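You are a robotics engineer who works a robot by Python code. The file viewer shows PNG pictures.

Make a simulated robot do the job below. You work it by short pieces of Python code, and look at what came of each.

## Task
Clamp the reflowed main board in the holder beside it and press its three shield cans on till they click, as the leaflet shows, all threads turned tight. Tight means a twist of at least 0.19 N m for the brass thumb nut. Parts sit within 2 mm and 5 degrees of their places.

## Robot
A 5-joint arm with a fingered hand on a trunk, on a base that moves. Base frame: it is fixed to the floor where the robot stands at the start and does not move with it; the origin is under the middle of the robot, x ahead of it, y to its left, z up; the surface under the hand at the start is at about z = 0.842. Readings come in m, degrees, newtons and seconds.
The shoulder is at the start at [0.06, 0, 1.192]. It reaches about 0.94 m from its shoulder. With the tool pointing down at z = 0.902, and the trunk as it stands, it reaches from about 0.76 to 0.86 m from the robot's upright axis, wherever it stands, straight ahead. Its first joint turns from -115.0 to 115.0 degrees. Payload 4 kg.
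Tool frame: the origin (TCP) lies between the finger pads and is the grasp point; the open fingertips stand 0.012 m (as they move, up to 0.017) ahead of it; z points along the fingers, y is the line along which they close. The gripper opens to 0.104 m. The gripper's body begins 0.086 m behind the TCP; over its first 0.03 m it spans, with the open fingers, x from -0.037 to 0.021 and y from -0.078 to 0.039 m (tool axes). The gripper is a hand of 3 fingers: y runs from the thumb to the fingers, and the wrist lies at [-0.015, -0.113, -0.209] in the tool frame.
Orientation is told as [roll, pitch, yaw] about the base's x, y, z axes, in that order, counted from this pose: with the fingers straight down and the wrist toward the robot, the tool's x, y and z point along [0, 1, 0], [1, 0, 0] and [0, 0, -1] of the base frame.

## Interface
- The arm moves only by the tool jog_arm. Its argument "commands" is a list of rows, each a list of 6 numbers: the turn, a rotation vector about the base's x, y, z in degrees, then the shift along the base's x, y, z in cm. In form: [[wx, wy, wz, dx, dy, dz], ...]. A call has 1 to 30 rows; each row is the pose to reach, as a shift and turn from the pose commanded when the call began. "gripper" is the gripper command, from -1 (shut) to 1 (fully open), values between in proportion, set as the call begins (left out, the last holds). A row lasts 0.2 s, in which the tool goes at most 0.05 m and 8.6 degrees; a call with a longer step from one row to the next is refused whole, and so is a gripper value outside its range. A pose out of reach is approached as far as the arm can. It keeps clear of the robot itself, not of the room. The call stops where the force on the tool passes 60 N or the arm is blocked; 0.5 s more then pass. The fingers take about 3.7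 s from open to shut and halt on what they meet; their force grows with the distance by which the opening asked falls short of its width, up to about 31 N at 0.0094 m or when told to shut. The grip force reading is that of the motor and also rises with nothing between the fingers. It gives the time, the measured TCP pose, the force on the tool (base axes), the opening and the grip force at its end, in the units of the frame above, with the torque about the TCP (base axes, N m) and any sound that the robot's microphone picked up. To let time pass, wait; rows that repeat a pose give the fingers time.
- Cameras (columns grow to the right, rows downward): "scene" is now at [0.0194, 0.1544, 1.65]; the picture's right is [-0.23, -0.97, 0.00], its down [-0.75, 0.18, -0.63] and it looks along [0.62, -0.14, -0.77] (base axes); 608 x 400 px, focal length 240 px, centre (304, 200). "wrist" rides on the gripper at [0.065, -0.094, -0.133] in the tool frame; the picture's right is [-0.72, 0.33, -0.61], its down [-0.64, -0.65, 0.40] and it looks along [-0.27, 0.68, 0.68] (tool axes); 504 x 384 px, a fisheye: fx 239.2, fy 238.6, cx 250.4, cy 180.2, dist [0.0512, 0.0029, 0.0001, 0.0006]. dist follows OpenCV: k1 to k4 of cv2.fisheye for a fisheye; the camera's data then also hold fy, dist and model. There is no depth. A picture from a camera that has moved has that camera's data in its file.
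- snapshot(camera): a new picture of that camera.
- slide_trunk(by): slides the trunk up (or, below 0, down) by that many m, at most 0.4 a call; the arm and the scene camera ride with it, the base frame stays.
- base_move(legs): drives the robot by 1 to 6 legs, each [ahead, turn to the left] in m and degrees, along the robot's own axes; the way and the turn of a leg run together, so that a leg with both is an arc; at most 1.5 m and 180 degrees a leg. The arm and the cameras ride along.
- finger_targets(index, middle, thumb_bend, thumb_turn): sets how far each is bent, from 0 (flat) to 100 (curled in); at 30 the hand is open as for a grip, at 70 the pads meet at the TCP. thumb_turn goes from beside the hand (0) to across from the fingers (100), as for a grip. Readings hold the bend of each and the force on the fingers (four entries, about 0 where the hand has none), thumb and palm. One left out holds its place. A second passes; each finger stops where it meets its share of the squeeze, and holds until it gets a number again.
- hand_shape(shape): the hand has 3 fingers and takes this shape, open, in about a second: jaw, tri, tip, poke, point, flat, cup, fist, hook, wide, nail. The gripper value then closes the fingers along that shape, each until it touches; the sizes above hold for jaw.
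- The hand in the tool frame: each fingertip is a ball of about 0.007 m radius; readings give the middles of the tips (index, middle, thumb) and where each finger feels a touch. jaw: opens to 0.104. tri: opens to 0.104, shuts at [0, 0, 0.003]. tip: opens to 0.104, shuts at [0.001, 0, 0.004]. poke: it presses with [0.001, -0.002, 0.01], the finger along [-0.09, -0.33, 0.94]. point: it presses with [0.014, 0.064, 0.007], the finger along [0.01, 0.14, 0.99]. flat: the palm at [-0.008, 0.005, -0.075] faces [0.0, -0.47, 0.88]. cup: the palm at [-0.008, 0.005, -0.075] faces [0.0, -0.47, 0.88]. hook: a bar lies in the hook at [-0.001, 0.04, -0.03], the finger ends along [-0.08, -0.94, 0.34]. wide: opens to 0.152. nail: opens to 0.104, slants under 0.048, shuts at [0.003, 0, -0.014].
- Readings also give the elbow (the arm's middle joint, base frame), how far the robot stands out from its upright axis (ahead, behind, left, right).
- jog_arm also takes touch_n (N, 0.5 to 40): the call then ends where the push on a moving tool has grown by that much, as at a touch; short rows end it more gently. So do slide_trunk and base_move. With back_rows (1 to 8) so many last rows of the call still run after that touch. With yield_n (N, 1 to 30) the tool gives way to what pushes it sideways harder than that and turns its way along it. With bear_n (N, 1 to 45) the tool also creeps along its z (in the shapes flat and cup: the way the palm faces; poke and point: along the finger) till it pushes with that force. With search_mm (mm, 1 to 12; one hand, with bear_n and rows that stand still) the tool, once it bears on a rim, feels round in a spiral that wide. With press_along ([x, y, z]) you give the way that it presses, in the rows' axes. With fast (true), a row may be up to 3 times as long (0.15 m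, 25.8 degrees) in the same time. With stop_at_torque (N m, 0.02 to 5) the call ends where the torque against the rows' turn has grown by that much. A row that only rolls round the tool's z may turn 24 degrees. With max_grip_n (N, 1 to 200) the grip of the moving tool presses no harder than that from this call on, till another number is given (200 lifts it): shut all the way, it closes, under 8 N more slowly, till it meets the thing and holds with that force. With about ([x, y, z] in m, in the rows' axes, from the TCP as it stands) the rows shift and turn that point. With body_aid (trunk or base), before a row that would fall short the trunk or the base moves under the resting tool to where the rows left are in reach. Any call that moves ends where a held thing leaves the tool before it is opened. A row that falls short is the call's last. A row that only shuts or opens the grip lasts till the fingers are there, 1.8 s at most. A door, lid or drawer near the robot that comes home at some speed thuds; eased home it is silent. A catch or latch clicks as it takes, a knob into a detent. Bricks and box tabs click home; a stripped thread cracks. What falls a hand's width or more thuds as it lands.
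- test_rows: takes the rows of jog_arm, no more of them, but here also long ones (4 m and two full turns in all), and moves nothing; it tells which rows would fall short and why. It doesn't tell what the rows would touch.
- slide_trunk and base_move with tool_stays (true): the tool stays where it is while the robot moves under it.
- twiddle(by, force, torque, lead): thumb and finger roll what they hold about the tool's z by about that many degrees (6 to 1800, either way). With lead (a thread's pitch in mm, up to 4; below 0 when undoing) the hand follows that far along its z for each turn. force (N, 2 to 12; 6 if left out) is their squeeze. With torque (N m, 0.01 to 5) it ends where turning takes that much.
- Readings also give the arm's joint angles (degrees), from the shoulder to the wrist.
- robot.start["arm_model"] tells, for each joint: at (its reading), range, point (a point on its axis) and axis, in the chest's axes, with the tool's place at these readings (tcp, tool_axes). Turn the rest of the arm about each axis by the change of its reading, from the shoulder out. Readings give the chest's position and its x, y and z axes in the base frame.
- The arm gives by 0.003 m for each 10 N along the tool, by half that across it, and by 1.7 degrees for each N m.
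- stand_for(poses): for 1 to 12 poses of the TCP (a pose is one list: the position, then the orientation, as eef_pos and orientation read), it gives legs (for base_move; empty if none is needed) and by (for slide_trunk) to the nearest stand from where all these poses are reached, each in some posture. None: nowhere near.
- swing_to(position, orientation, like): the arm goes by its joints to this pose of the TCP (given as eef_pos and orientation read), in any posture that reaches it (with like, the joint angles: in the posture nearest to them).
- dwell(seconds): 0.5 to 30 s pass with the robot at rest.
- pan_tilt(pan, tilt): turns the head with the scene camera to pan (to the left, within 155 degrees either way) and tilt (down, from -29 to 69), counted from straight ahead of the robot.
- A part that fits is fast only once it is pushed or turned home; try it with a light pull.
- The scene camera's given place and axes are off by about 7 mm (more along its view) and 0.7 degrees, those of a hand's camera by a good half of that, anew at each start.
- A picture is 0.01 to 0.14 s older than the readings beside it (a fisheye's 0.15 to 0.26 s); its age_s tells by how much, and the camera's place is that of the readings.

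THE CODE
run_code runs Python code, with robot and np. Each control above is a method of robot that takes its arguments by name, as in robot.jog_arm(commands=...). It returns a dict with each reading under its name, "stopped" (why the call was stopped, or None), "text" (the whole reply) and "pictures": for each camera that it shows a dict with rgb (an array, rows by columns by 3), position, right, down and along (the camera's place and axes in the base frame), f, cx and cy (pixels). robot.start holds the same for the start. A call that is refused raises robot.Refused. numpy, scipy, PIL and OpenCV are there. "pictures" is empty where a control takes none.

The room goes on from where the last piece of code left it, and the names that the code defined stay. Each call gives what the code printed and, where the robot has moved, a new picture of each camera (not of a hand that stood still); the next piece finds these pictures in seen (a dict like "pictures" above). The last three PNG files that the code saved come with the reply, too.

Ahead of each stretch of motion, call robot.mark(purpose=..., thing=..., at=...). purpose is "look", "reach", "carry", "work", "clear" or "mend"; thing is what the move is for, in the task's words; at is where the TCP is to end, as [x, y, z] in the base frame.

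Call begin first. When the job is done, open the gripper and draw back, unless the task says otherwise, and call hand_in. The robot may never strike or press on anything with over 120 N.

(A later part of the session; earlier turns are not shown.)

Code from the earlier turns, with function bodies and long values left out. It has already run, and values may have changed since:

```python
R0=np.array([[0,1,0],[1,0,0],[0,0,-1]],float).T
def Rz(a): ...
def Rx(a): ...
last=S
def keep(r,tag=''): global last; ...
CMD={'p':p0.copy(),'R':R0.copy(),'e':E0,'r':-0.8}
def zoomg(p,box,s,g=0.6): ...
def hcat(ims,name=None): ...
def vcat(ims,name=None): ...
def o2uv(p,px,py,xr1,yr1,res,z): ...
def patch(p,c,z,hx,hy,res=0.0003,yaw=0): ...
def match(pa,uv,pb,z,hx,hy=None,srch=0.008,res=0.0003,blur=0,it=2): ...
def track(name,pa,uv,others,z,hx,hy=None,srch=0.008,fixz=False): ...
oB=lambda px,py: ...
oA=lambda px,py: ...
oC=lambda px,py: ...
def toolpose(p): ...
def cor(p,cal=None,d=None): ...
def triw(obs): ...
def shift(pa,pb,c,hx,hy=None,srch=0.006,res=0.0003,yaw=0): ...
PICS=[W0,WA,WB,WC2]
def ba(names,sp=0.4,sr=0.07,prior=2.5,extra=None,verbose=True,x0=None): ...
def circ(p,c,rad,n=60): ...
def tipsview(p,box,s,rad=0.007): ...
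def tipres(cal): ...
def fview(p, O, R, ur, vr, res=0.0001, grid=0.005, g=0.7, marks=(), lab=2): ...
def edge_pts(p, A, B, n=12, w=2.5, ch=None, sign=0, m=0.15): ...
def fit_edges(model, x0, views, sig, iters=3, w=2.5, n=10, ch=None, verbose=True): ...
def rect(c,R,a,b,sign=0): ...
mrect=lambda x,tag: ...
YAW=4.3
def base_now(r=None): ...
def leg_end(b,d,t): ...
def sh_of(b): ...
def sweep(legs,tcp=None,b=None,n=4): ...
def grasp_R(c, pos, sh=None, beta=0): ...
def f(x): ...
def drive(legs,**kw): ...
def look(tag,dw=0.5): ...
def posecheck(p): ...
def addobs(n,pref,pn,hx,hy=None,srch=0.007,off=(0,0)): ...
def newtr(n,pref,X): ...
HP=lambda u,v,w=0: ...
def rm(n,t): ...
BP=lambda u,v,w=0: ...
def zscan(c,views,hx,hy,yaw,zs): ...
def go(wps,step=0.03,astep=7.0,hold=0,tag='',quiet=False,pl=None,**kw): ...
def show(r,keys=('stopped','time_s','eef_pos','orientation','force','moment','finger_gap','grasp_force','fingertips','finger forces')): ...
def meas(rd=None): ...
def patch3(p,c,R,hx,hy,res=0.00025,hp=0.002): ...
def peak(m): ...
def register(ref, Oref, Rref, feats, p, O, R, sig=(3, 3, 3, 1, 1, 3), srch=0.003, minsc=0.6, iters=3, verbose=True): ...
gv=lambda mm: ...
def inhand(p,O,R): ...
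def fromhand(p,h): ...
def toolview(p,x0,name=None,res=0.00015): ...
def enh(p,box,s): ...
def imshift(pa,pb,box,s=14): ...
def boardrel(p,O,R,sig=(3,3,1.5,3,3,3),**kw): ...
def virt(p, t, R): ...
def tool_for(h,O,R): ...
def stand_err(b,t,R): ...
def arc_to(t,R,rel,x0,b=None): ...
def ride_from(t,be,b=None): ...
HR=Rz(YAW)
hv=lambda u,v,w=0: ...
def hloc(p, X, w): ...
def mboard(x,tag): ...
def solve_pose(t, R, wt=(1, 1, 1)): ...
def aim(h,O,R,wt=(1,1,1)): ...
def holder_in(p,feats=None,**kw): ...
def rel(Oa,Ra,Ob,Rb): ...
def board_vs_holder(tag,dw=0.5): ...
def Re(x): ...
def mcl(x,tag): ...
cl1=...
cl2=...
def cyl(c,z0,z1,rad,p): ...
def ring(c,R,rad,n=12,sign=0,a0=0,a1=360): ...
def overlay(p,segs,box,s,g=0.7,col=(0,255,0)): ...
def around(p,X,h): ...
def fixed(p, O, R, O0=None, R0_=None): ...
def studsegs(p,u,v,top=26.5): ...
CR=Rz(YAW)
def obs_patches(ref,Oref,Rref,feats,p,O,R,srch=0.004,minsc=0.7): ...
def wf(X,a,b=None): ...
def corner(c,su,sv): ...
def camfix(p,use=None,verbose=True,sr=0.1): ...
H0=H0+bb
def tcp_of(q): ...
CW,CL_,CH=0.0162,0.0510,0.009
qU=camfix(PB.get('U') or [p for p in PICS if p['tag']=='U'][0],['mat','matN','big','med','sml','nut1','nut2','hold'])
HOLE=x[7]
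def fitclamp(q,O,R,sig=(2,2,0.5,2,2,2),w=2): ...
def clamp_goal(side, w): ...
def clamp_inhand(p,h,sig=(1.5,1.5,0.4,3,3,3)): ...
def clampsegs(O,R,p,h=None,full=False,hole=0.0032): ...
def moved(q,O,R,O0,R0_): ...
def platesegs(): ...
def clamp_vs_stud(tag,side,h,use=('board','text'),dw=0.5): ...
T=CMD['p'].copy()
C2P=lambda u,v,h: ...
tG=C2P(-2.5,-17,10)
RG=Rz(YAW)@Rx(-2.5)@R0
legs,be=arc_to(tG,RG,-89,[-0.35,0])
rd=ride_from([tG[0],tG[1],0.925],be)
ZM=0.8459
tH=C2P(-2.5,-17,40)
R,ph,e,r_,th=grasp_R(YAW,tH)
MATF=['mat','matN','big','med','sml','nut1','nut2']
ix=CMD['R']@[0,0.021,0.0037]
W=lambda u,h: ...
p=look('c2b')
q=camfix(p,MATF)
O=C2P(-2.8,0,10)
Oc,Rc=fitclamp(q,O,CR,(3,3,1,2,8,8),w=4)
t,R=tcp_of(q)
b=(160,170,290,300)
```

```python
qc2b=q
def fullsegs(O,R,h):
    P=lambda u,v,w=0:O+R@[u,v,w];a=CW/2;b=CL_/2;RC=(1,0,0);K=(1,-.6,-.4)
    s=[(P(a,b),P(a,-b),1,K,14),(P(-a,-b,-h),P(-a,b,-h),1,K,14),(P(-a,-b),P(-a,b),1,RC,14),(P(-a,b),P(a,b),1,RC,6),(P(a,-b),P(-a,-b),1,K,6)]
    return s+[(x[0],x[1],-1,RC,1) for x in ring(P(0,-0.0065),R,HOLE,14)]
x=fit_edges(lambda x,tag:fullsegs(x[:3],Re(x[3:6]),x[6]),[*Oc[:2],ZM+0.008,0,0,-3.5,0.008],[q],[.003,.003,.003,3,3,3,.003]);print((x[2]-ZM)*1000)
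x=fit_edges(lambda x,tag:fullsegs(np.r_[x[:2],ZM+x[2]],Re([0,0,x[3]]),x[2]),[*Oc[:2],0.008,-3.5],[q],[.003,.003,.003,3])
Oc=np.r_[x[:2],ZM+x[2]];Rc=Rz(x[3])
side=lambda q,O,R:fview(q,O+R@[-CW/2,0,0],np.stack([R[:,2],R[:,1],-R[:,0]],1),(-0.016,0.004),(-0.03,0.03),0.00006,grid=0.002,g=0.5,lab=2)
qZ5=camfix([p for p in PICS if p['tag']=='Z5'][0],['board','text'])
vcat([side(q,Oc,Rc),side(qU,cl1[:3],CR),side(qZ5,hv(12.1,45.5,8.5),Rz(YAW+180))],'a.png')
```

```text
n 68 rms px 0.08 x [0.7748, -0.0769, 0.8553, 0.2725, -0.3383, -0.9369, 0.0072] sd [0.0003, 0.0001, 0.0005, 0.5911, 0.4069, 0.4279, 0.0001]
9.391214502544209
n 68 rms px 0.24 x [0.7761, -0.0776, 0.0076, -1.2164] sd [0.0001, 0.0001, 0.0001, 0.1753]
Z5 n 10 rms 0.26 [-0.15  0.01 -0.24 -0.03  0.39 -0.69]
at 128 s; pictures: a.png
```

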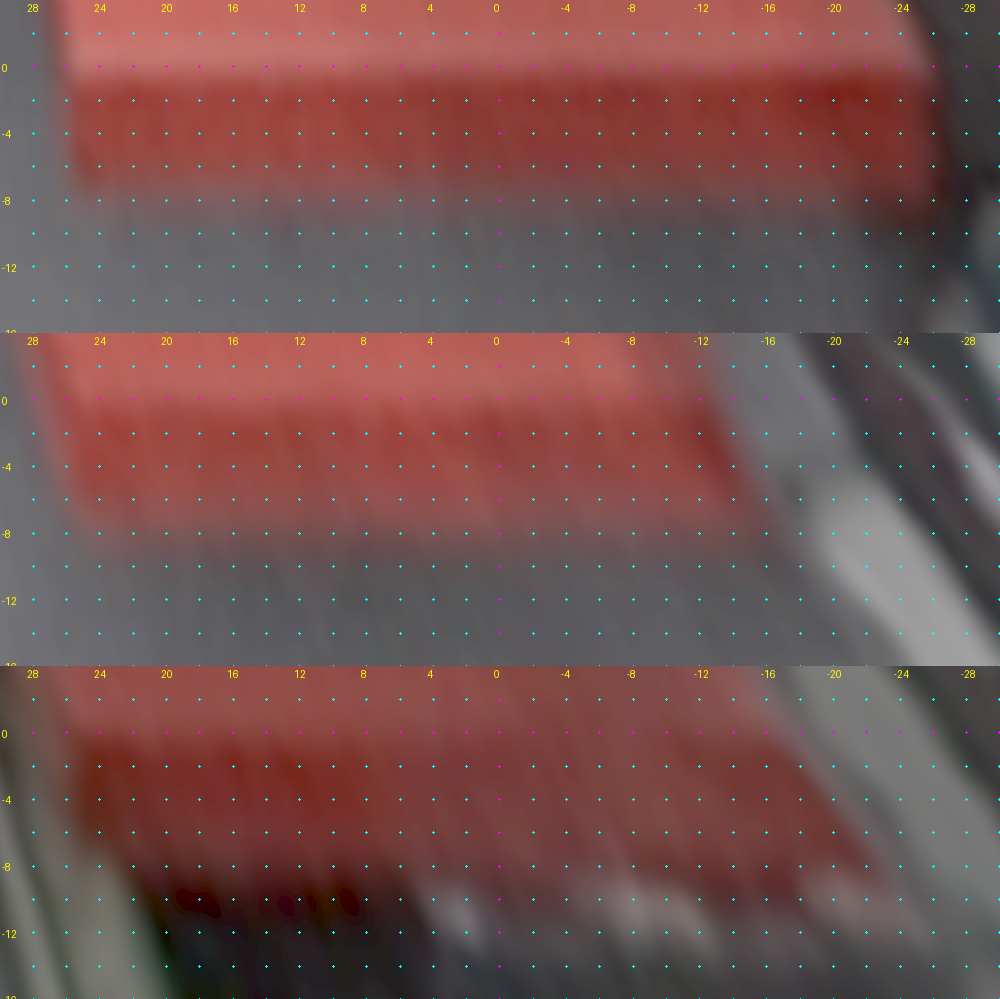

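```python
CH=0.0074
Oc=np.array([0.7750,-0.0770,0.8550]);Rc=Rz(-1.0)
tq,_=tcp_of(qc2b);off=(tq-CMD['p'])*[1,1,0]
M=Oc+Rc@[0,-0.0176,0]-off;R,ph,e,r_,th=grasp_R(-1.0,M,beta=-1.2);print(ph,e,r_)
T=np.array([M[0],M[1],0.8572])
robot.mark(purpose='reach',thing='second red clamp',at=T.round(4).tolist())
r=go([(T[0]-0.002,T[1],0.8595,e,r_),(T[0],T[1],0.859),tuple(T)],0.003,gripper=gv(21))
r=go([tuple(T)],hold=1,gripper=gv(8),max_grip_n=10)
p=look('c2c');show(last);qV=camfix(p,MATF)
Oc,Rc=fitclamp(qV,Oc,Rc,(2,2,0.3,0.5,2,3));t,R=tcp_of(qV);hC=(R.T@(Oc-t),R.T@Rc);print('hole in tool',(hC[0]+hC[1]@[0,-0.0065,0]).round(4))
robot.mark(purpose='carry',thing='second red clamp',at=[0.689,0.108,0.874])
r=go([(T[0],T[1],T[2]+0.006)],0.0015)
p=look('c2d');show(last);hC2,im=clamp_inhand(p,hC,(1.5,1.5,0.5,5,5,5));im.save('a.png')
```

```text
1.1000991131795046 38.20925592170243 1.7797765103625816
stopped None | time_s 128.8 | eef_pos [0.7759, -0.0931, 0.8616] | orientation [0.9, -1.4, -0.7] | force [-0.1, 0.0, 9.3] | moment [0.0, 0.03, -0.02] | finger_gap 0.0192 | grasp_force 2.6 | fingertips [[0.001, 0.0082, 0.0002], [-0.009, -0.0044, -0.0557], [0.0003, -0.0101, -0.0001]] | finger forces [2.6, 0.0, 0.0, 0.1, 8.0, 0.0]
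  extra: {'touch': [[0.0013, 0.0056, 0.0072], None, [-0.0015, -0.0099, 0.0067]]}
  cmd [ 0.7748 -0.0935  0.8572] [ 1.1 -1.2 -1. ] meas [ 0.7756 -0.0935  0.8614]
stopped stopped in row 2: the held thing left the tool; the commanded pose is now the measured one | time_s 129.9 | eef_pos [0.7768, -0.0935, 0.8615] | orientation [0.9, -1.3, -0.7] | force [-0.5, 0.0, 1.9] | moment [0.01, 0.01, 0.01] | finger_gap 0.0182 | grasp_force 10.3 | fingertips [[0.0024, 0.0089, 0.0014], [-0.009, -0.0021, -0.0596], [0.0012, -0.0092, 0.0002]] | finger forces [2.6, 0.0, 0.0, 0.0, 3.4, 0.1]
  extra: {'touch': [[-0.0035, 0.0072, 0.0077], None, [-0.0039, -0.0088, 0.0083]]}
  cmd [ 0.7748 -0.0935  0.8572] [ 1.1  -1.2  -0.89] meas [ 0.776  -0.094   0.8612]
stopped None | time_s 130.4 | eef_pos [0.7768, -0.0935, 0.8615] | orientation [0.9, -1.3, -0.6] | force [0.2, -0.2, 2.1] | moment [-0.01, -0.06, 0.0] | finger_gap 0.0181 | grasp_force 9.9 | fingertips [[0.0024, 0.0089, 0.0014], [-0.009, -0.0021, -0.0596], [0.0012, -0.0092, 0.0002]] | finger forces [2.4, 0.1, 0.0, 0.0, 3.6, 0.0]
  extra: {'mean force': [-0.36, -0.16, 1.99], 'touch': [[-0.0028, 0.0068, 0.0072], None, [-0.0035, -0.0094, 0.008]]}
c2c n 5 rms 0.08 [-0.02  0.04  0.02  0.52  0.06  0.25]
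n 58 rms px 0.22 x [0.0516, 1.421, -0.7762, -1.8974, -1.0563, 0.2385] sd [0.2347, 0.0952, 0.3607, 0.6941, 0.4731, 0.4273]
  clamp [ 0.7751 -0.0756  0.8542] [-1.88 -1.09 -0.74]
hole in tool [ 0.0119 -0.0016  0.0079]
stopped None | time_s 131.5 | eef_pos [0.7757, -0.0946, 0.8679] | orientation [0.9, -1.3, -0.7] | force [-0.2, 0.1, 0.2] | moment [-0.01, 0.03, -0.04] | finger_gap 0.018 | grasp_force 10.4 | fingertips [[0.0024, 0.0089, 0.0014], [-0.009, -0.0021, -0.0596], [0.0012, -0.0092, 0.0002]] | finger forces [1.7, 0.0, 0.0, 0.1, 1.8, 0.1]
  extra: {'touch': [[-0.0039, 0.0074, 0.008], None, [-0.0053, -0.0095, 0.0084]]}
  cmd [ 0.7748 -0.0935  0.8632] [ 1.1  -1.2  -0.93] meas [ 0.7758 -0.0944  0.8676]
stopped None | time_s 132.0 | eef_pos [0.7756, -0.0946, 0.8676] | orientation [0.9, -1.3, -0.7] | force [-0.1, 0.0, -0.4] | moment [0.01, -0.01, 0.01] | finger_gap 0.018 | grasp_force 9.1 | fingertips [[0.0024, 0.0089, 0.0014], [-0.009, -0.0021, -0.0596], [0.0012, -0.0092, 0.0002]] | finger forces [1.7, 0.0, 0.0, 0.1, 1.9, 0.1]
  extra: {'mean force': [-0.27, 0.0, -0.12], 'touch': [[-0.004, 0.0067, 0.0074], None, [-0.004, -0.0085, 0.0078]]}
n 58 rms px 0.12 x [-0.5193, 0.3524, -1.5954, -5.3541, -1.3016, 0.4549] sd [0.1965, 0.088, 0.3088, 0.517, 0.4679, 0.3281]
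  clamp [ 0.7745 -0.0752  0.8526] [-7.23 -2.43 -0.12]
at 132 s; pictures: scene, wrist, a.png
```

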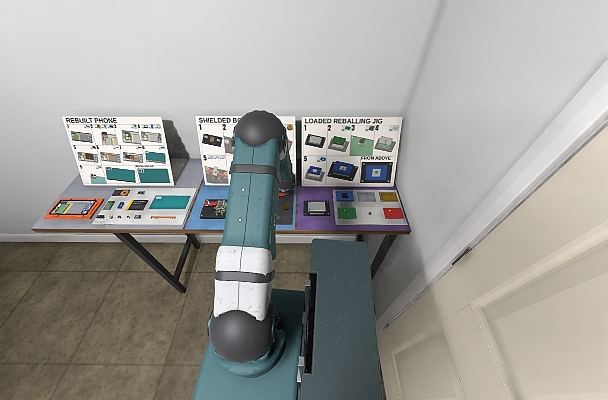

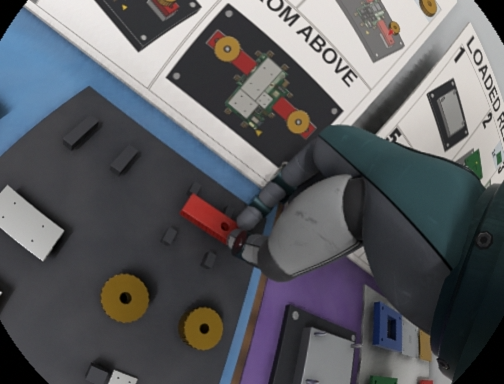

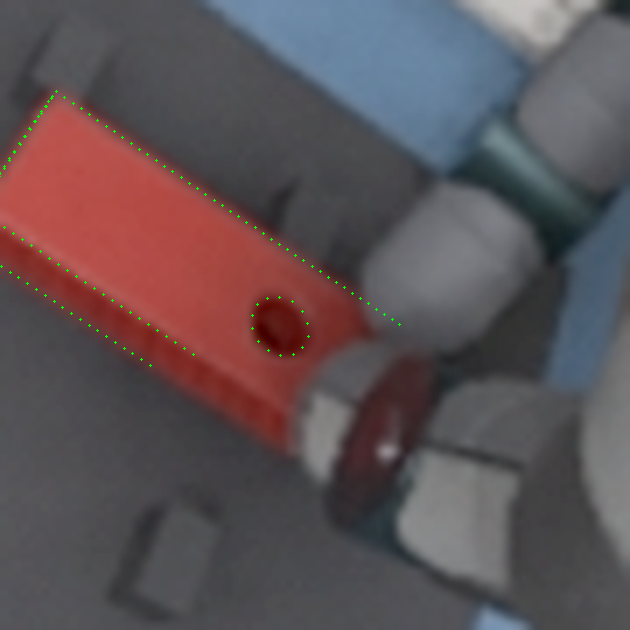

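```python
def sync(q=None):
    CMD['p']=meas()[0] if q is None else tcp_of(q)[0]*0.7+meas()[0]*0.3
sync();T=CMD['p'].copy()
robot.mark(purpose='mend',thing='second red clamp',at=[0.775,-0.094,0.858])
r=go([(T[0],T[1],0.8622)],0.002,quiet=True)
r=go([(T[0],T[1],0.8622)],hold=1,gripper=gv(22))
p=look('c2e');show(last);q=camfix(p,MATF)
x=fit_edges(lambda x,tag:fullsegs(np.r_[x[:2],0.8550],Re([0,0,x[2]]),CH),[0.775,-0.076,-0.5],[q],[.003,.003,3]);Oc=np.r_[x[:2],0.855];Rc=Rz(x[2])
t,R=tcp_of(q);print(t,meas()[0],'tips in clamp frame',[(Rc.T@(t+R@np.array(k)-Oc)*1000).round(1) for k in last['fingertips'][::2]])
b=(160,170,290,300);hcat([overlay(q,fullsegs(Oc,Rc,CH),b,5),zoomg(p,b,5,0.5)],'a.png')
```

```text
stopped None | time_s 134.1 | eef_pos [0.7774, -0.0926, 0.8604] | orientation [0.8, -1.2, -0.6] | force [-0.4, -0.2, 1.2] | moment [0.02, 0.04, 0.04] | finger_gap 0.0229 | grasp_force 0.0 | fingertips [[0.0005, 0.0177, 0.0036], [-0.0089, -0.0044, -0.0474], [-0.0011, -0.0222, 0.003]] | finger forces [0.0, 0.1, 0.1, 0.1, 0.7, 0.0]
  extra: {'mean force': [0.32, -0.16, 1.67], 'touch': [None, None, [0.0056, -0.0221, 0.0081]]}
  cmd [ 0.7754 -0.0944  0.8622] [ 1.1  -1.2  -1.02] meas [ 0.7766 -0.093   0.8609]
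stopped None | time_s 134.6 | eef_pos [0.7772, -0.0927, 0.8606] | orientation [0.8, -1.2, -0.6] | force [-0.8, -0.7, 0.7] | moment [0.01, 0.03, 0.01] | finger_gap 0.0217 | grasp_force 0.1 | fingertips [[0.0005, 0.0177, 0.0036], [-0.0089, -0.0044, -0.0474], [-0.0002, -0.0212, 0.0038]] | finger forces [0.0, 0.0, 0.1, 0.1, 1.4, 0.0]
  extra: {'mean force': [-0.23, -1.24, 0.71], 'touch': [None, None, [0.0051, -0.0208, 0.0075]]}
c2e n 5 rms 0.10 [ 0.05 -0.03  0.03  0.62  0.51  1.31]
n 67 rms px 0.17 x [0.773, -0.0745, 1.6532] sd [0.0, 0.0, 0.149]
[ 0.77627331 -0.09359882  0.86255058] [ 0.77602749 -0.09312482  0.86118497] tips in clamp frame [array([ 20.5, -19.4,   4.3]), array([-18.4, -18.5,   3.3])]
at 135 s; pictures: scene, wrist, a.png
```

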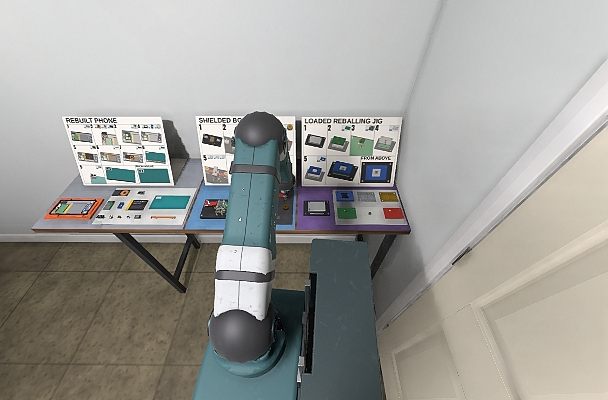

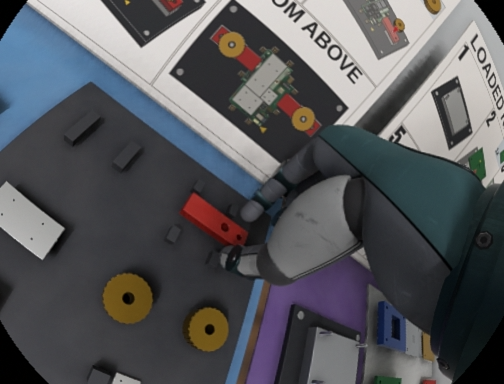

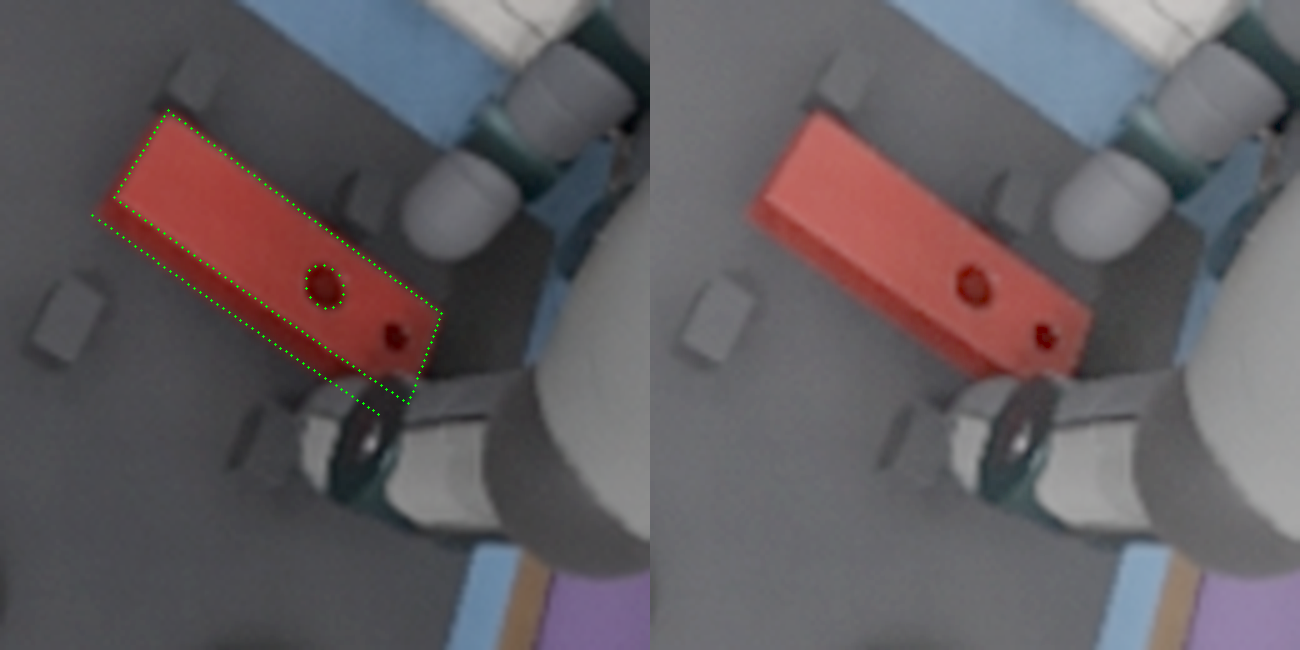

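```python
sync()
T=CMD['p']+Rc@[0.0018,-0.0012,0];R,ph,e,r_,th=grasp_R(1.5,T,beta=-1.5)
r=go([(T[0],T[1],T[2],e,r_),(T[0],T[1],0.8586)],0.002,hold=1)
if max(r['finger forces'])<0.35:
    r=go([(T[0],T[1],0.8586),(T[0],T[1],0.8576)],hold=2,gripper=gv(9),max_grip_n=6)
p=look('c2f');show(last);qV=camfix(p,MATF)
Oc,Rc=fitclamp(qV,Oc+[0.002,0,0],Rc,(2,2,0.3,0.5,2,3),w=3);t,R=tcp_of(qV);hC=(R.T@(Oc-t),R.T@Rc);print('hole in tool',(hC[0]+hC[1]@[0,-0.0065,0]).round(4))
b=(170,170,290,290);hcat([overlay(qV,clampsegs(Oc,Rc,None),b,5),zoomg(p,b,5,0.5)],'a.png')
```

```text
stopped None | time_s 135.7 | eef_pos [0.7794, -0.094, 0.8586] | orientation [-0.9, -1.7, 1.7] | force [-0.1, 0.6, 0.7] | moment [0.0, -0.01, -0.06] | finger_gap 0.0222 | grasp_force 0.1 | fingertips [[0.0005, 0.0177, 0.0036], [-0.0089, -0.0044, -0.0474], [-0.0002, -0.0179, 0.0034]] | finger forces [0.0, 0.0, 0.0, 0.1, 0.1, 0.0]
  cmd [ 0.7779 -0.0943  0.8586] [-0.71 -1.5   1.5 ] meas [ 0.7787 -0.0946  0.8592]
stopped None | time_s 137.4 | eef_pos [0.7775, -0.095, 0.8588] | orientation [-0.9, -1.7, 1.7] | force [0.1, -0.7, 3.1] | moment [-0.03, 0.01, 0.05] | finger_gap 0.0156 | grasp_force 6.5 | fingertips [[0.0009, 0.0125, 0.0039], [-0.0074, -0.0036, -0.0561], [0.0013, -0.0135, 0.0016]] | finger forces [4.7, 0.0, 0.0, 0.1, 4.5, 0.0]
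  extra: {'mean force': [0.41, -0.09, 2.51], 'touch': [[0.0018, 0.0063, 0.0049], None, [0.001, -0.0079, 0.0057]]}
  cmd [ 0.7779 -0.0943  0.8576] [-0.71 -1.5   1.49] meas [ 0.7771 -0.095   0.8588]
stopped None | time_s 137.9 | eef_pos [0.7774, -0.095, 0.8588] | orientation [-0.9, -1.7, 1.7] | force [-0.3, 0.0, 1.9] | moment [-0.01, 0.01, 0.0] | finger_gap 0.0156 | grasp_force 6.1 | fingertips [[0.0009, 0.0125, 0.0039], [-0.008, -0.0031, -0.0589], [0.0013, -0.0135, 0.0016]] | finger forces [4.7, 0.0, 0.1, 0.1, 4.5, 0.0]
  extra: {'mean force': [0.12, -0.3, 2.37], 'touch': [[0.0006, 0.0068, 0.0051], None, [0.001, -0.0088, 0.0051]]}
c2f n 5 rms 0.08 [-0.07  0.07  0.07  0.61  0.02  0.37]
n 57 rms px 0.14 x [0.119, 0.2323, -0.9415, -1.4806, -0.9275, 3.5131] sd [0.2144, 0.0816, 0.3128, 0.5419, 0.4333, 0.3488]
  clamp [ 0.7751 -0.0742  0.8541] [-1.53 -0.84  5.18]
hole in tool [ 0.0143 -0.0016  0.0052]
at 138 s; pictures: scene, wrist, a.png
```

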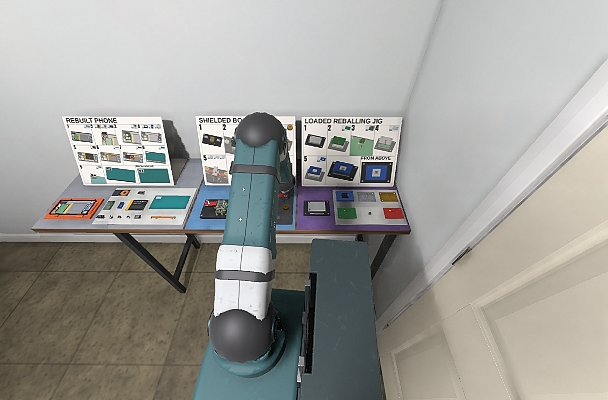

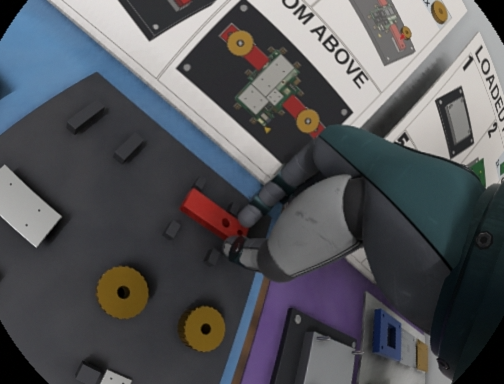

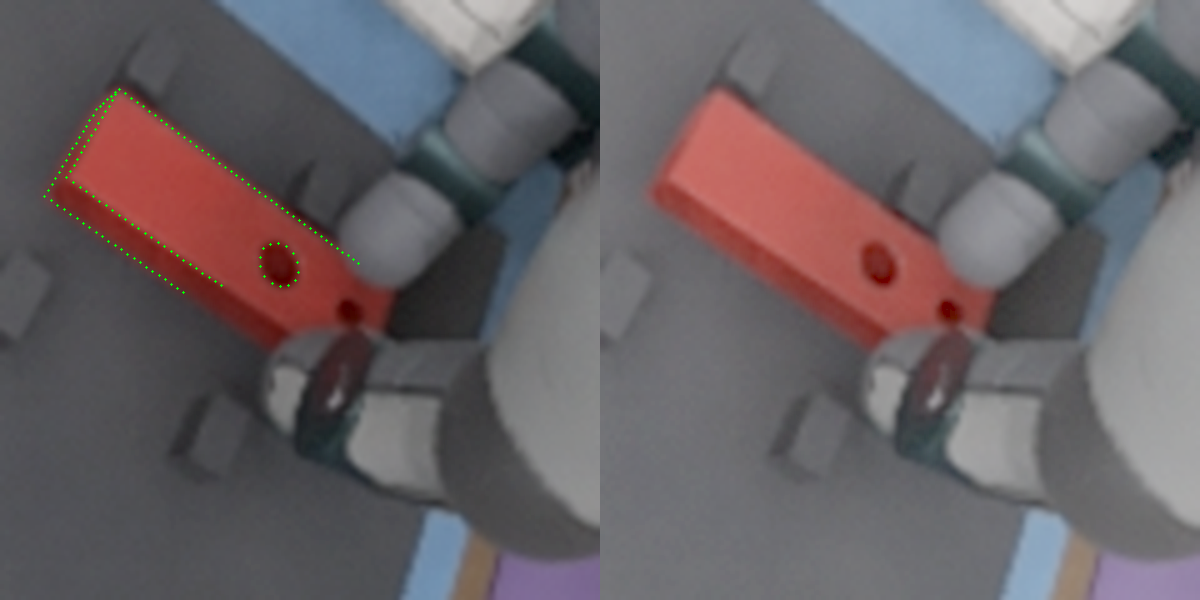

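```python
T=CMD['p'].copy()
r=go([(T[0],T[1],0.8545,CMD['e']+1.5,CMD['r'])],0.001,hold=2)
r=go([(T[0],T[1],0.8635)],0.0015)
p=look('c2g');show(last);hC2,im=clamp_inhand(p,hC,(1.5,1.5,1.5,8,8,5));
b=(170,170,290,290);hcat([im,zoomg(p,b,5,0.5)],'a.png')
```

```text
stopped None | time_s 139.2 | eef_pos [0.7778, -0.0949, 0.8585] | orientation [-0.8, -3.0, 1.6] | force [-1.8, -0.2, 6.7] | moment [0.01, 0.08, 0.02] | finger_gap 0.0163 | grasp_force 5.5 | fingertips [[0.0009, 0.0125, 0.0039], [-0.008, -0.0031, -0.0589], [0.0002, -0.0156, 0.0021]] | finger forces [4.4, 0.0, 0.1, 0.1, 9.1, 0.0]
  extra: {'mean force': [-1.46, -0.55, 7.38], 'touch': [[0.0005, 0.008, 0.0052], None, [0.0019, -0.0128, 0.0085]]}
  cmd [ 0.7779 -0.0943  0.8545] [-0.73 -3.    1.49] meas [ 0.7776 -0.0943  0.8585]
stopped None | time_s 140.9 | eef_pos [0.7782, -0.0959, 0.8633] | orientation [-0.9, -3.0, 1.6] | force [-0.2, -0.6, 1.1] | moment [0.0, 0.01, 0.02] | finger_gap 0.0092 | grasp_force 2.9 | fingertips [[0.0022, 0.004, 0.0023], [-0.0076, -0.0028, -0.0571], [0.0009, -0.0099, 0.0018]] | finger forces [0.6, 0.0, 0.1, 0.0, 0.8, 0.1]
  extra: {'touch': [[0.0016, 0.0039, 0.0074], None, [-0.0026, -0.0072, 0.0082]]}
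  cmd [ 0.7779 -0.0943  0.8635] [-0.73 -3.    1.5 ] meas [ 0.778  -0.0953  0.8638]
stopped None | time_s 141.4 | eef_pos [0.7782, -0.0958, 0.8635] | orientation [-0.9, -3.0, 1.6] | force [0.2, 0.5, 1.7] | moment [-0.01, 0.04, 0.02] | finger_gap 0.009 | grasp_force 0.1 | fingertips [[0.0006, 0.0105, 0.0037], [-0.0092, -0.0051, -0.0522], [0.0005, -0.0116, 0.0032]] | finger forces [0.0, 0.1, 0.1, 0.1, 1.3, 0.1]
  extra: {'mean force': [-0.02, -0.37, 0.56], 'touch': [None, None, [0.0005, -0.0093, 0.0093]]}
n 35 rms px 0.19 x [0.3268, 0.9911, -0.2549, -5.3095, 31.5886, -6.0143] sd [0.8243, 0.1849, 1.2913, 0.4806, 0.7865, 0.548]
  clamp [ 0.7754 -0.0732  0.8538] [-6.13 30.88 -2.24]
at 142 s; pictures: scene, wrist, a.png
```

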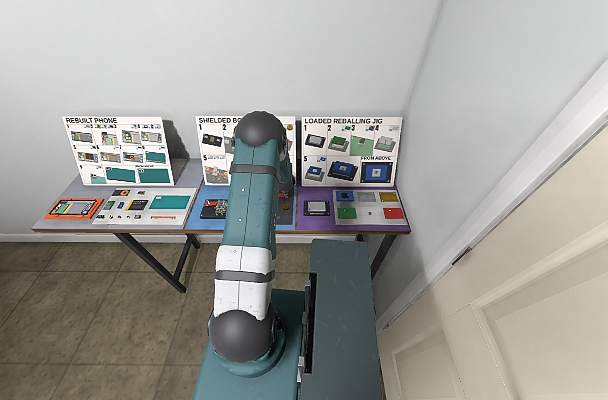

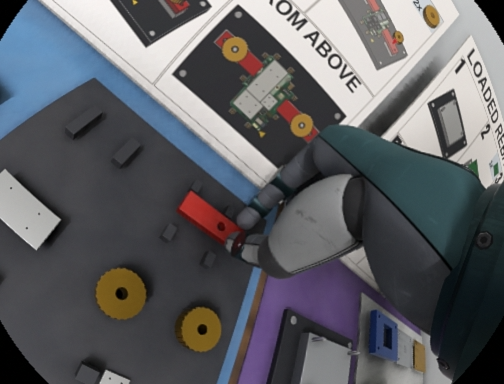

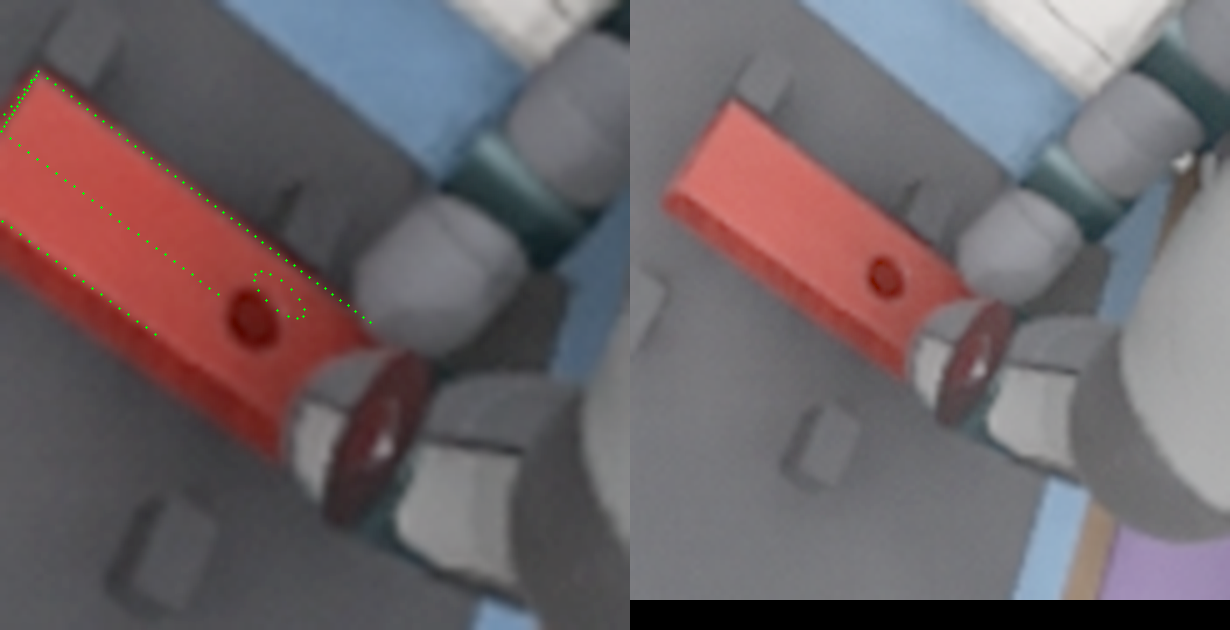

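```python
sync()
T=np.array([0.7745,-0.068,0.879]);R,ph,e,r_,th=grasp_R(4.0,T);print(ph,e,r_)
r=go([(CMD['p'][0],CMD['p'][1]+0.003,0.871),(*T,e,r_)],0.012,quiet=True)
keep(robot.hand_shape(shape='nail'))
r=go([tuple(T)],gripper=gv(26),quiet=True)
r=go([(T[0],T[1],0.860)],0.006,hold=2)
p=look('c2h');show(last);q=camfix(p,MATF)
x=fit_edges(lambda x,tag:fullsegs(np.r_[x[:2],0.8547],Re([0,0,x[2]]),CH),[0.774,-0.074,4],[q],[.003,.003,3],w=3);Oc=np.r_[x[:2],0.8547];Rc=Rz(x[2])
t,R=tcp_of(q);print(t,meas()[0],'tips in clamp frame',[(Rc.T@(t+R@np.array(k)-Oc)*1000).round(1) for k in last['fingertips'][::2]])
b=(170,170,310,310);hcat([overlay(q,fullsegs(Oc,Rc,CH),b,5),fview(q,Oc,Rc,(-0.04,0.03),(-0.035,0.04),0.00011,g=0.5)],'a.png')
```

```text
-0.6738302759486029 37.00082172418981 -1.1181886808533554
stopped None | time_s 145.9 | eef_pos [0.7742, -0.0674, 0.8604] | orientation [-0.6, -3.0, 3.8] | force [-0.5, 0.3, 0.1] | moment [0.0, 0.02, -0.02] | finger_gap 0.0262 | grasp_force 0.0 | fingertips [[0.0022, 0.0206, -0.0135], [-0.0085, -0.0046, -0.0472], [0.0022, -0.021, -0.0148]] | finger forces [0.0, 0.0, 0.0, 0.0, 0.0, 0.1]
  extra: {'mean force': [0.2, -0.3, 0.05]}
  cmd [ 0.7745 -0.068   0.86  ] [-0.73 -3.    4.03] meas [ 0.7738 -0.0676  0.8599]
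stopped None | time_s 146.4 | eef_pos [0.7743, -0.0675, 0.8605] | orientation [-0.6, -3.0, 3.8] | force [0.0, -0.9, -0.5] | moment [-0.01, -0.04, 0.01] | finger_gap 0.0262 | grasp_force 0.0 | fingertips [[0.0022, 0.0206, -0.0135], [-0.0085, -0.0046, -0.0472], [0.0022, -0.021, -0.0148]] | finger forces [0.0, 0.1, 0.0, 0.0, 0.0, 0.0]
  extra: {'mean force': [-0.43, 0.32, -0.36]}
c2h n 6 rms 0.12 [-0.04  0.09  0.04  0.53  0.12  0.03]
n 40 rms px 0.26 x [0.7738, -0.0737, 4.8872] sd [0.0, 0.0001, 0.2255]
[ 0.774563   -0.06827503  0.86114437] [ 0.77382109 -0.06761693  0.85998495] tips in clamp frame [array([21.1,  7.4, 20.9]), array([-20.5,   8.1,  20.1])]
at 146 s; pictures: scene, wrist, a.png
```

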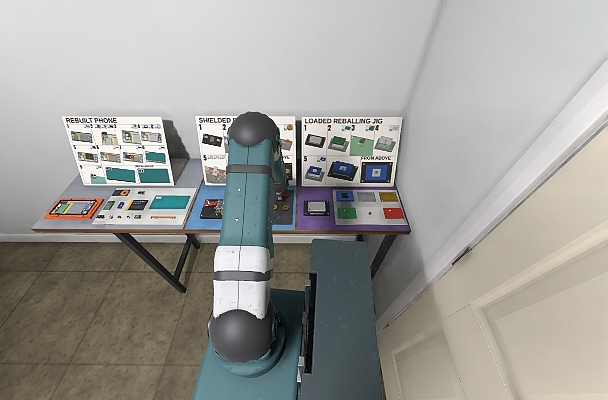

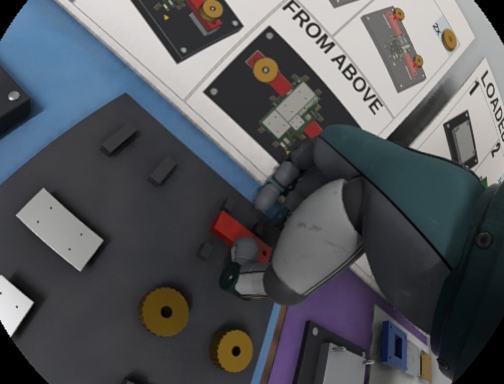

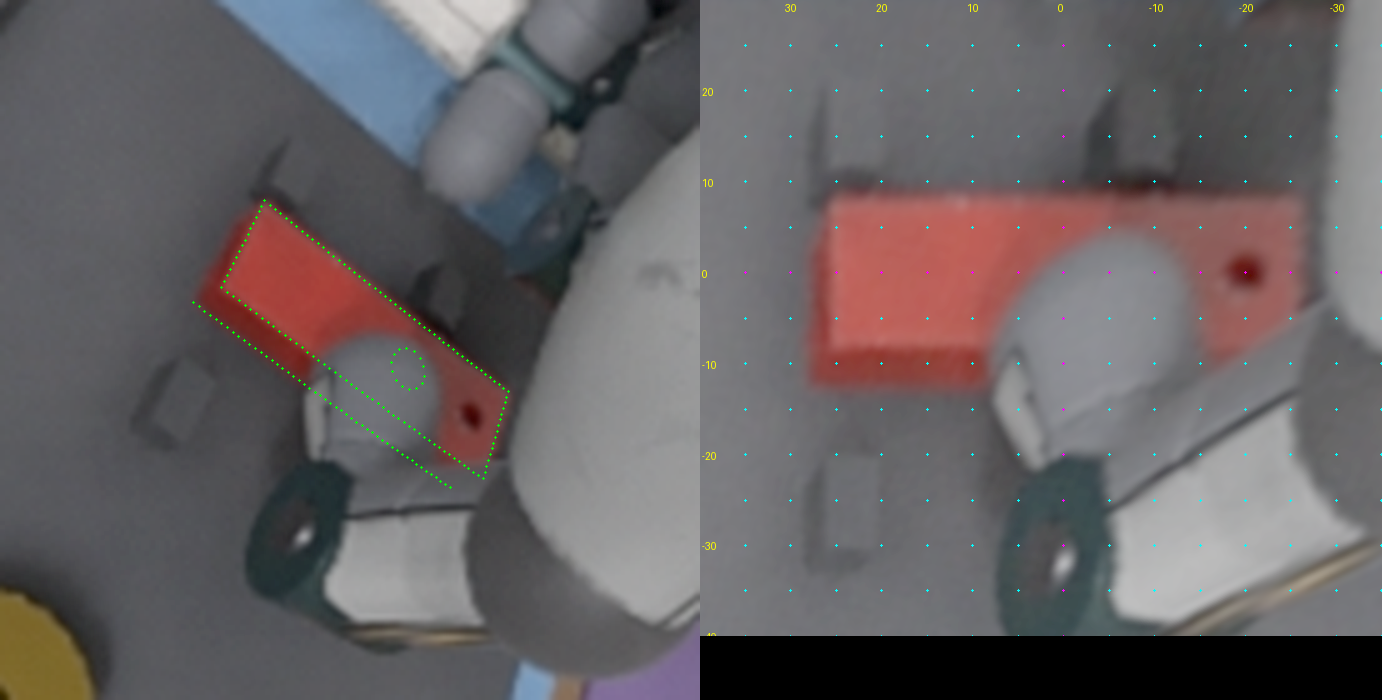

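```python
sync();T=CMD['p']+Rc@[-0.0007,-0.0007,0];R,ph,e,r_,th=grasp_R(4.7,T,beta=-1.0)
r=go([(T[0],T[1],0.850,e,r_),(T[0],T[1],0.843)],0.005,quiet=True)
r=go([(T[0],T[1],0.835)],0.0007,touch_n=2.5)
p=look('c2i');show(last);q=camfix(p,MATF)
t,R=tcp_of(q or cor(p));print(t,meas()[0],'tips in clamp frame',[(Rc.T@(t+R@np.array(k)-Oc)*1000).round(1) for k in last['fingertips'][::2]])
```

```text
stopped stopped in row 9: the force on the tool changed by as much as was asked; the commanded pose now lies on the row's line, as far along as the tool got | time_s 149.9 | eef_pos [0.7746, -0.0691, 0.8394] | orientation [-1.1, -1.0, 4.6] | force [-0.2, -0.3, -0.3] | moment [0.0, -0.01, -0.01] | finger_gap 0.0265 | grasp_force 0.1 | fingertips [[0.0022, 0.0206, -0.0135], [-0.0085, -0.0046, -0.0472], [0.0022, -0.021, -0.0148]] | finger forces [0.5, 0.0, 0.0, 0.0, 0.4, 0.0]
  extra: {'touch': [[0.0064, 0.0163, -0.0078], None, [0.0018, -0.0217, -0.0076]]}
  cmd [ 0.7732 -0.0684  0.839 ] [-1.21 -1.    4.7 ] meas [ 0.7737 -0.0686  0.839 ]
stopped None | time_s 150.4 | eef_pos [0.7746, -0.0691, 0.8394] | orientation [-1.1, -1.0, 4.6] | force [-0.7, 1.0, 0.6] | moment [0.0, 0.02, 0.01] | finger_gap 0.0265 | grasp_force 0.0 | fingertips [[0.0022, 0.0206, -0.0135], [-0.0085, -0.0046, -0.0472], [0.0022, -0.021, -0.0148]] | finger forces [0.5, 0.1, 0.0, 0.0, 0.2, 0.0]
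  extra: {'mean force': [-0.36, 0.04, 1.11], 'touch': [[0.0053, 0.0155, -0.0071], None, [0.0017, -0.0206, -0.0073]]}
c2i n 6 rms 0.19 [-0.06  0.12  0.02  1.07  1.15  0.12]
[ 0.77430172 -0.06866892  0.84024647] [ 0.77367549 -0.06857934  0.83900509] tips in clamp frame [array([21.4,  7.4, -0.7]), array([-20.3,   7.6,   0. ])]
at 150 s; pictures: scene, wrist
```

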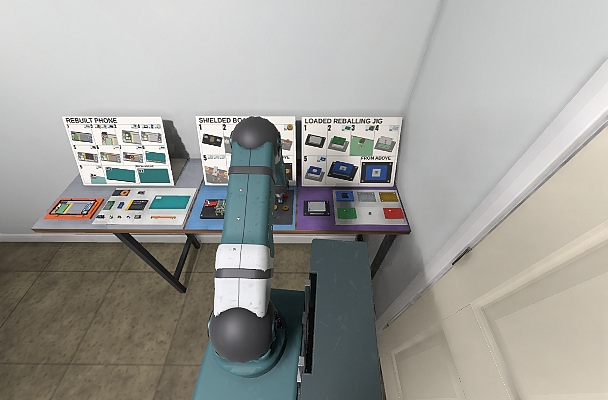

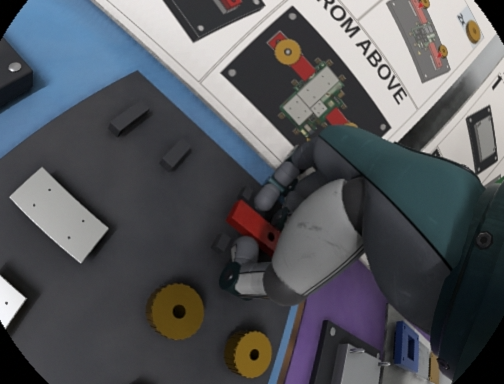

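```python
T=CMD['p'].copy()
r=go([tuple(T)],hold=5,gripper=-1,max_grip_n=5,bear_n=3)
p=look('c2j');show(last);qV=camfix(p,MATF) or cor(p)
Oc,Rc=fitclamp(qV,Oc,Rc,(2,2,0.3,0.5,2,3),w=3);t,R=tcp_of(qV);hC=(R.T@(Oc-t),R.T@Rc);print('hole in tool',(hC[0]+hC[1]@[0,-0.0065,0]).round(4))
b=(200,175,300,275);i1=overlay(qV,clampsegs(Oc,Rc,None),b,7)
robot.mark(purpose='carry',thing='second red clamp',at=[0.688,0.132,0.858])
r=go([(T[0],T[1],T[2]+0.016)],0.004)
p=look('c2k');show(last);hcat([i1,zoomg(p,b,7,0.7)],'a.png')
```

```text
stopped None | time_s 152.4 | eef_pos [0.7751, -0.0691, 0.8391] | orientation [-1.1, -1.1, 4.6] | force [-0.1, -0.5, 2.8] | moment [0.04, -0.06, -0.02] | finger_gap 0.0124 | grasp_force 5.0 | fingertips [[0.0029, 0.0119, -0.0146], [-0.009, -0.0046, -0.0563], [0.0029, -0.015, -0.0155]] | finger forces [7.8, 0.0, 0.0, 0.1, 5.6, 0.0]
  extra: {'mean force': [0.11, -0.19, 2.96], 'touch': [[0.0036, 0.0092, -0.0102], None, [0.0019, -0.0085, -0.013]]}
  cmd [ 0.7732 -0.0684  0.8387] [-1.21 -1.    4.7 ] meas [ 0.7742 -0.0686  0.8387]
stopped None | time_s 152.9 | eef_pos [0.7751, -0.0691, 0.8391] | orientation [-1.1, -1.1, 4.6] | force [-0.1, -1.7, 2.1] | moment [0.03, -0.05, -0.03] | finger_gap 0.0124 | grasp_force 5.2 | fingertips [[0.0029, 0.0119, -0.0146], [-0.0091, -0.0032, -0.0575], [0.0029, -0.015, -0.0155]] | finger forces [7.8, 0.0, 0.0, 0.0, 5.6, 0.0]
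  extra: {'mean force': [0.39, -0.53, 3.09], 'touch': [[0.0042, 0.008, -0.0098], None, [0.0022, -0.0095, -0.0135]]}
c2j n 6 rms 0.19 [-0.05  0.11  0.03  1.13  1.12  0.16]
n 48 rms px 0.24 x [0.8899, 0.2011, -0.2345, -1.0224, 0.9317, -0.4227] sd [0.2455, 0.1384, 0.2831, 0.3907, 0.511, 0.3223]
  clamp [ 0.7747 -0.0735  0.8545] [-0.94  1.01  4.46]
hole in tool [-0.0116 -0.0004 -0.0144]
stopped None | time_s 154.2 | eef_pos [0.7748, -0.0689, 0.855] | orientation [-1.1, -1.0, 4.6] | force [-0.3, -0.2, 0.2] | moment [0.02, -0.02, 0.0] | finger_gap 0.0116 | grasp_force 5.3 | fingertips [[0.0026, 0.012, -0.0128], [-0.0091, -0.0032, -0.0575], [0.0029, -0.015, -0.0155]] | finger forces [4.8, 0.1, 0.0, 0.0, 4.7, 0.0]
  extra: {'touch': [[0.0032, 0.0078, -0.0129], None, [0.0023, -0.0087, -0.0131]]}
  cmd [ 0.7732 -0.0684  0.855 ] [-1.21 -1.    4.71] meas [ 0.7746 -0.0685  0.8549]
stopped None | time_s 154.7 | eef_pos [0.7748, -0.0689, 0.8547] | orientation [-1.1, -1.0, 4.6] | force [0.2, -0.3, -0.5] | moment [-0.03, -0.01, -0.03] | finger_gap 0.0116 | grasp_force 5.1 | fingertips [[0.0026, 0.012, -0.0128], [-0.0091, -0.0032, -0.0575], [0.0029, -0.015, -0.0155]] | finger forces [4.9, 0.0, 0.0, 0.0, 4.8, 0.0]
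  extra: {'mean force': [-0.32, -0.31, -0.21], 'touch': [[0.0026, 0.0068, -0.0132], None, [0.0015, -0.0084, -0.013]]}
at 155 s; pictures: scene, wrist, a.png
```

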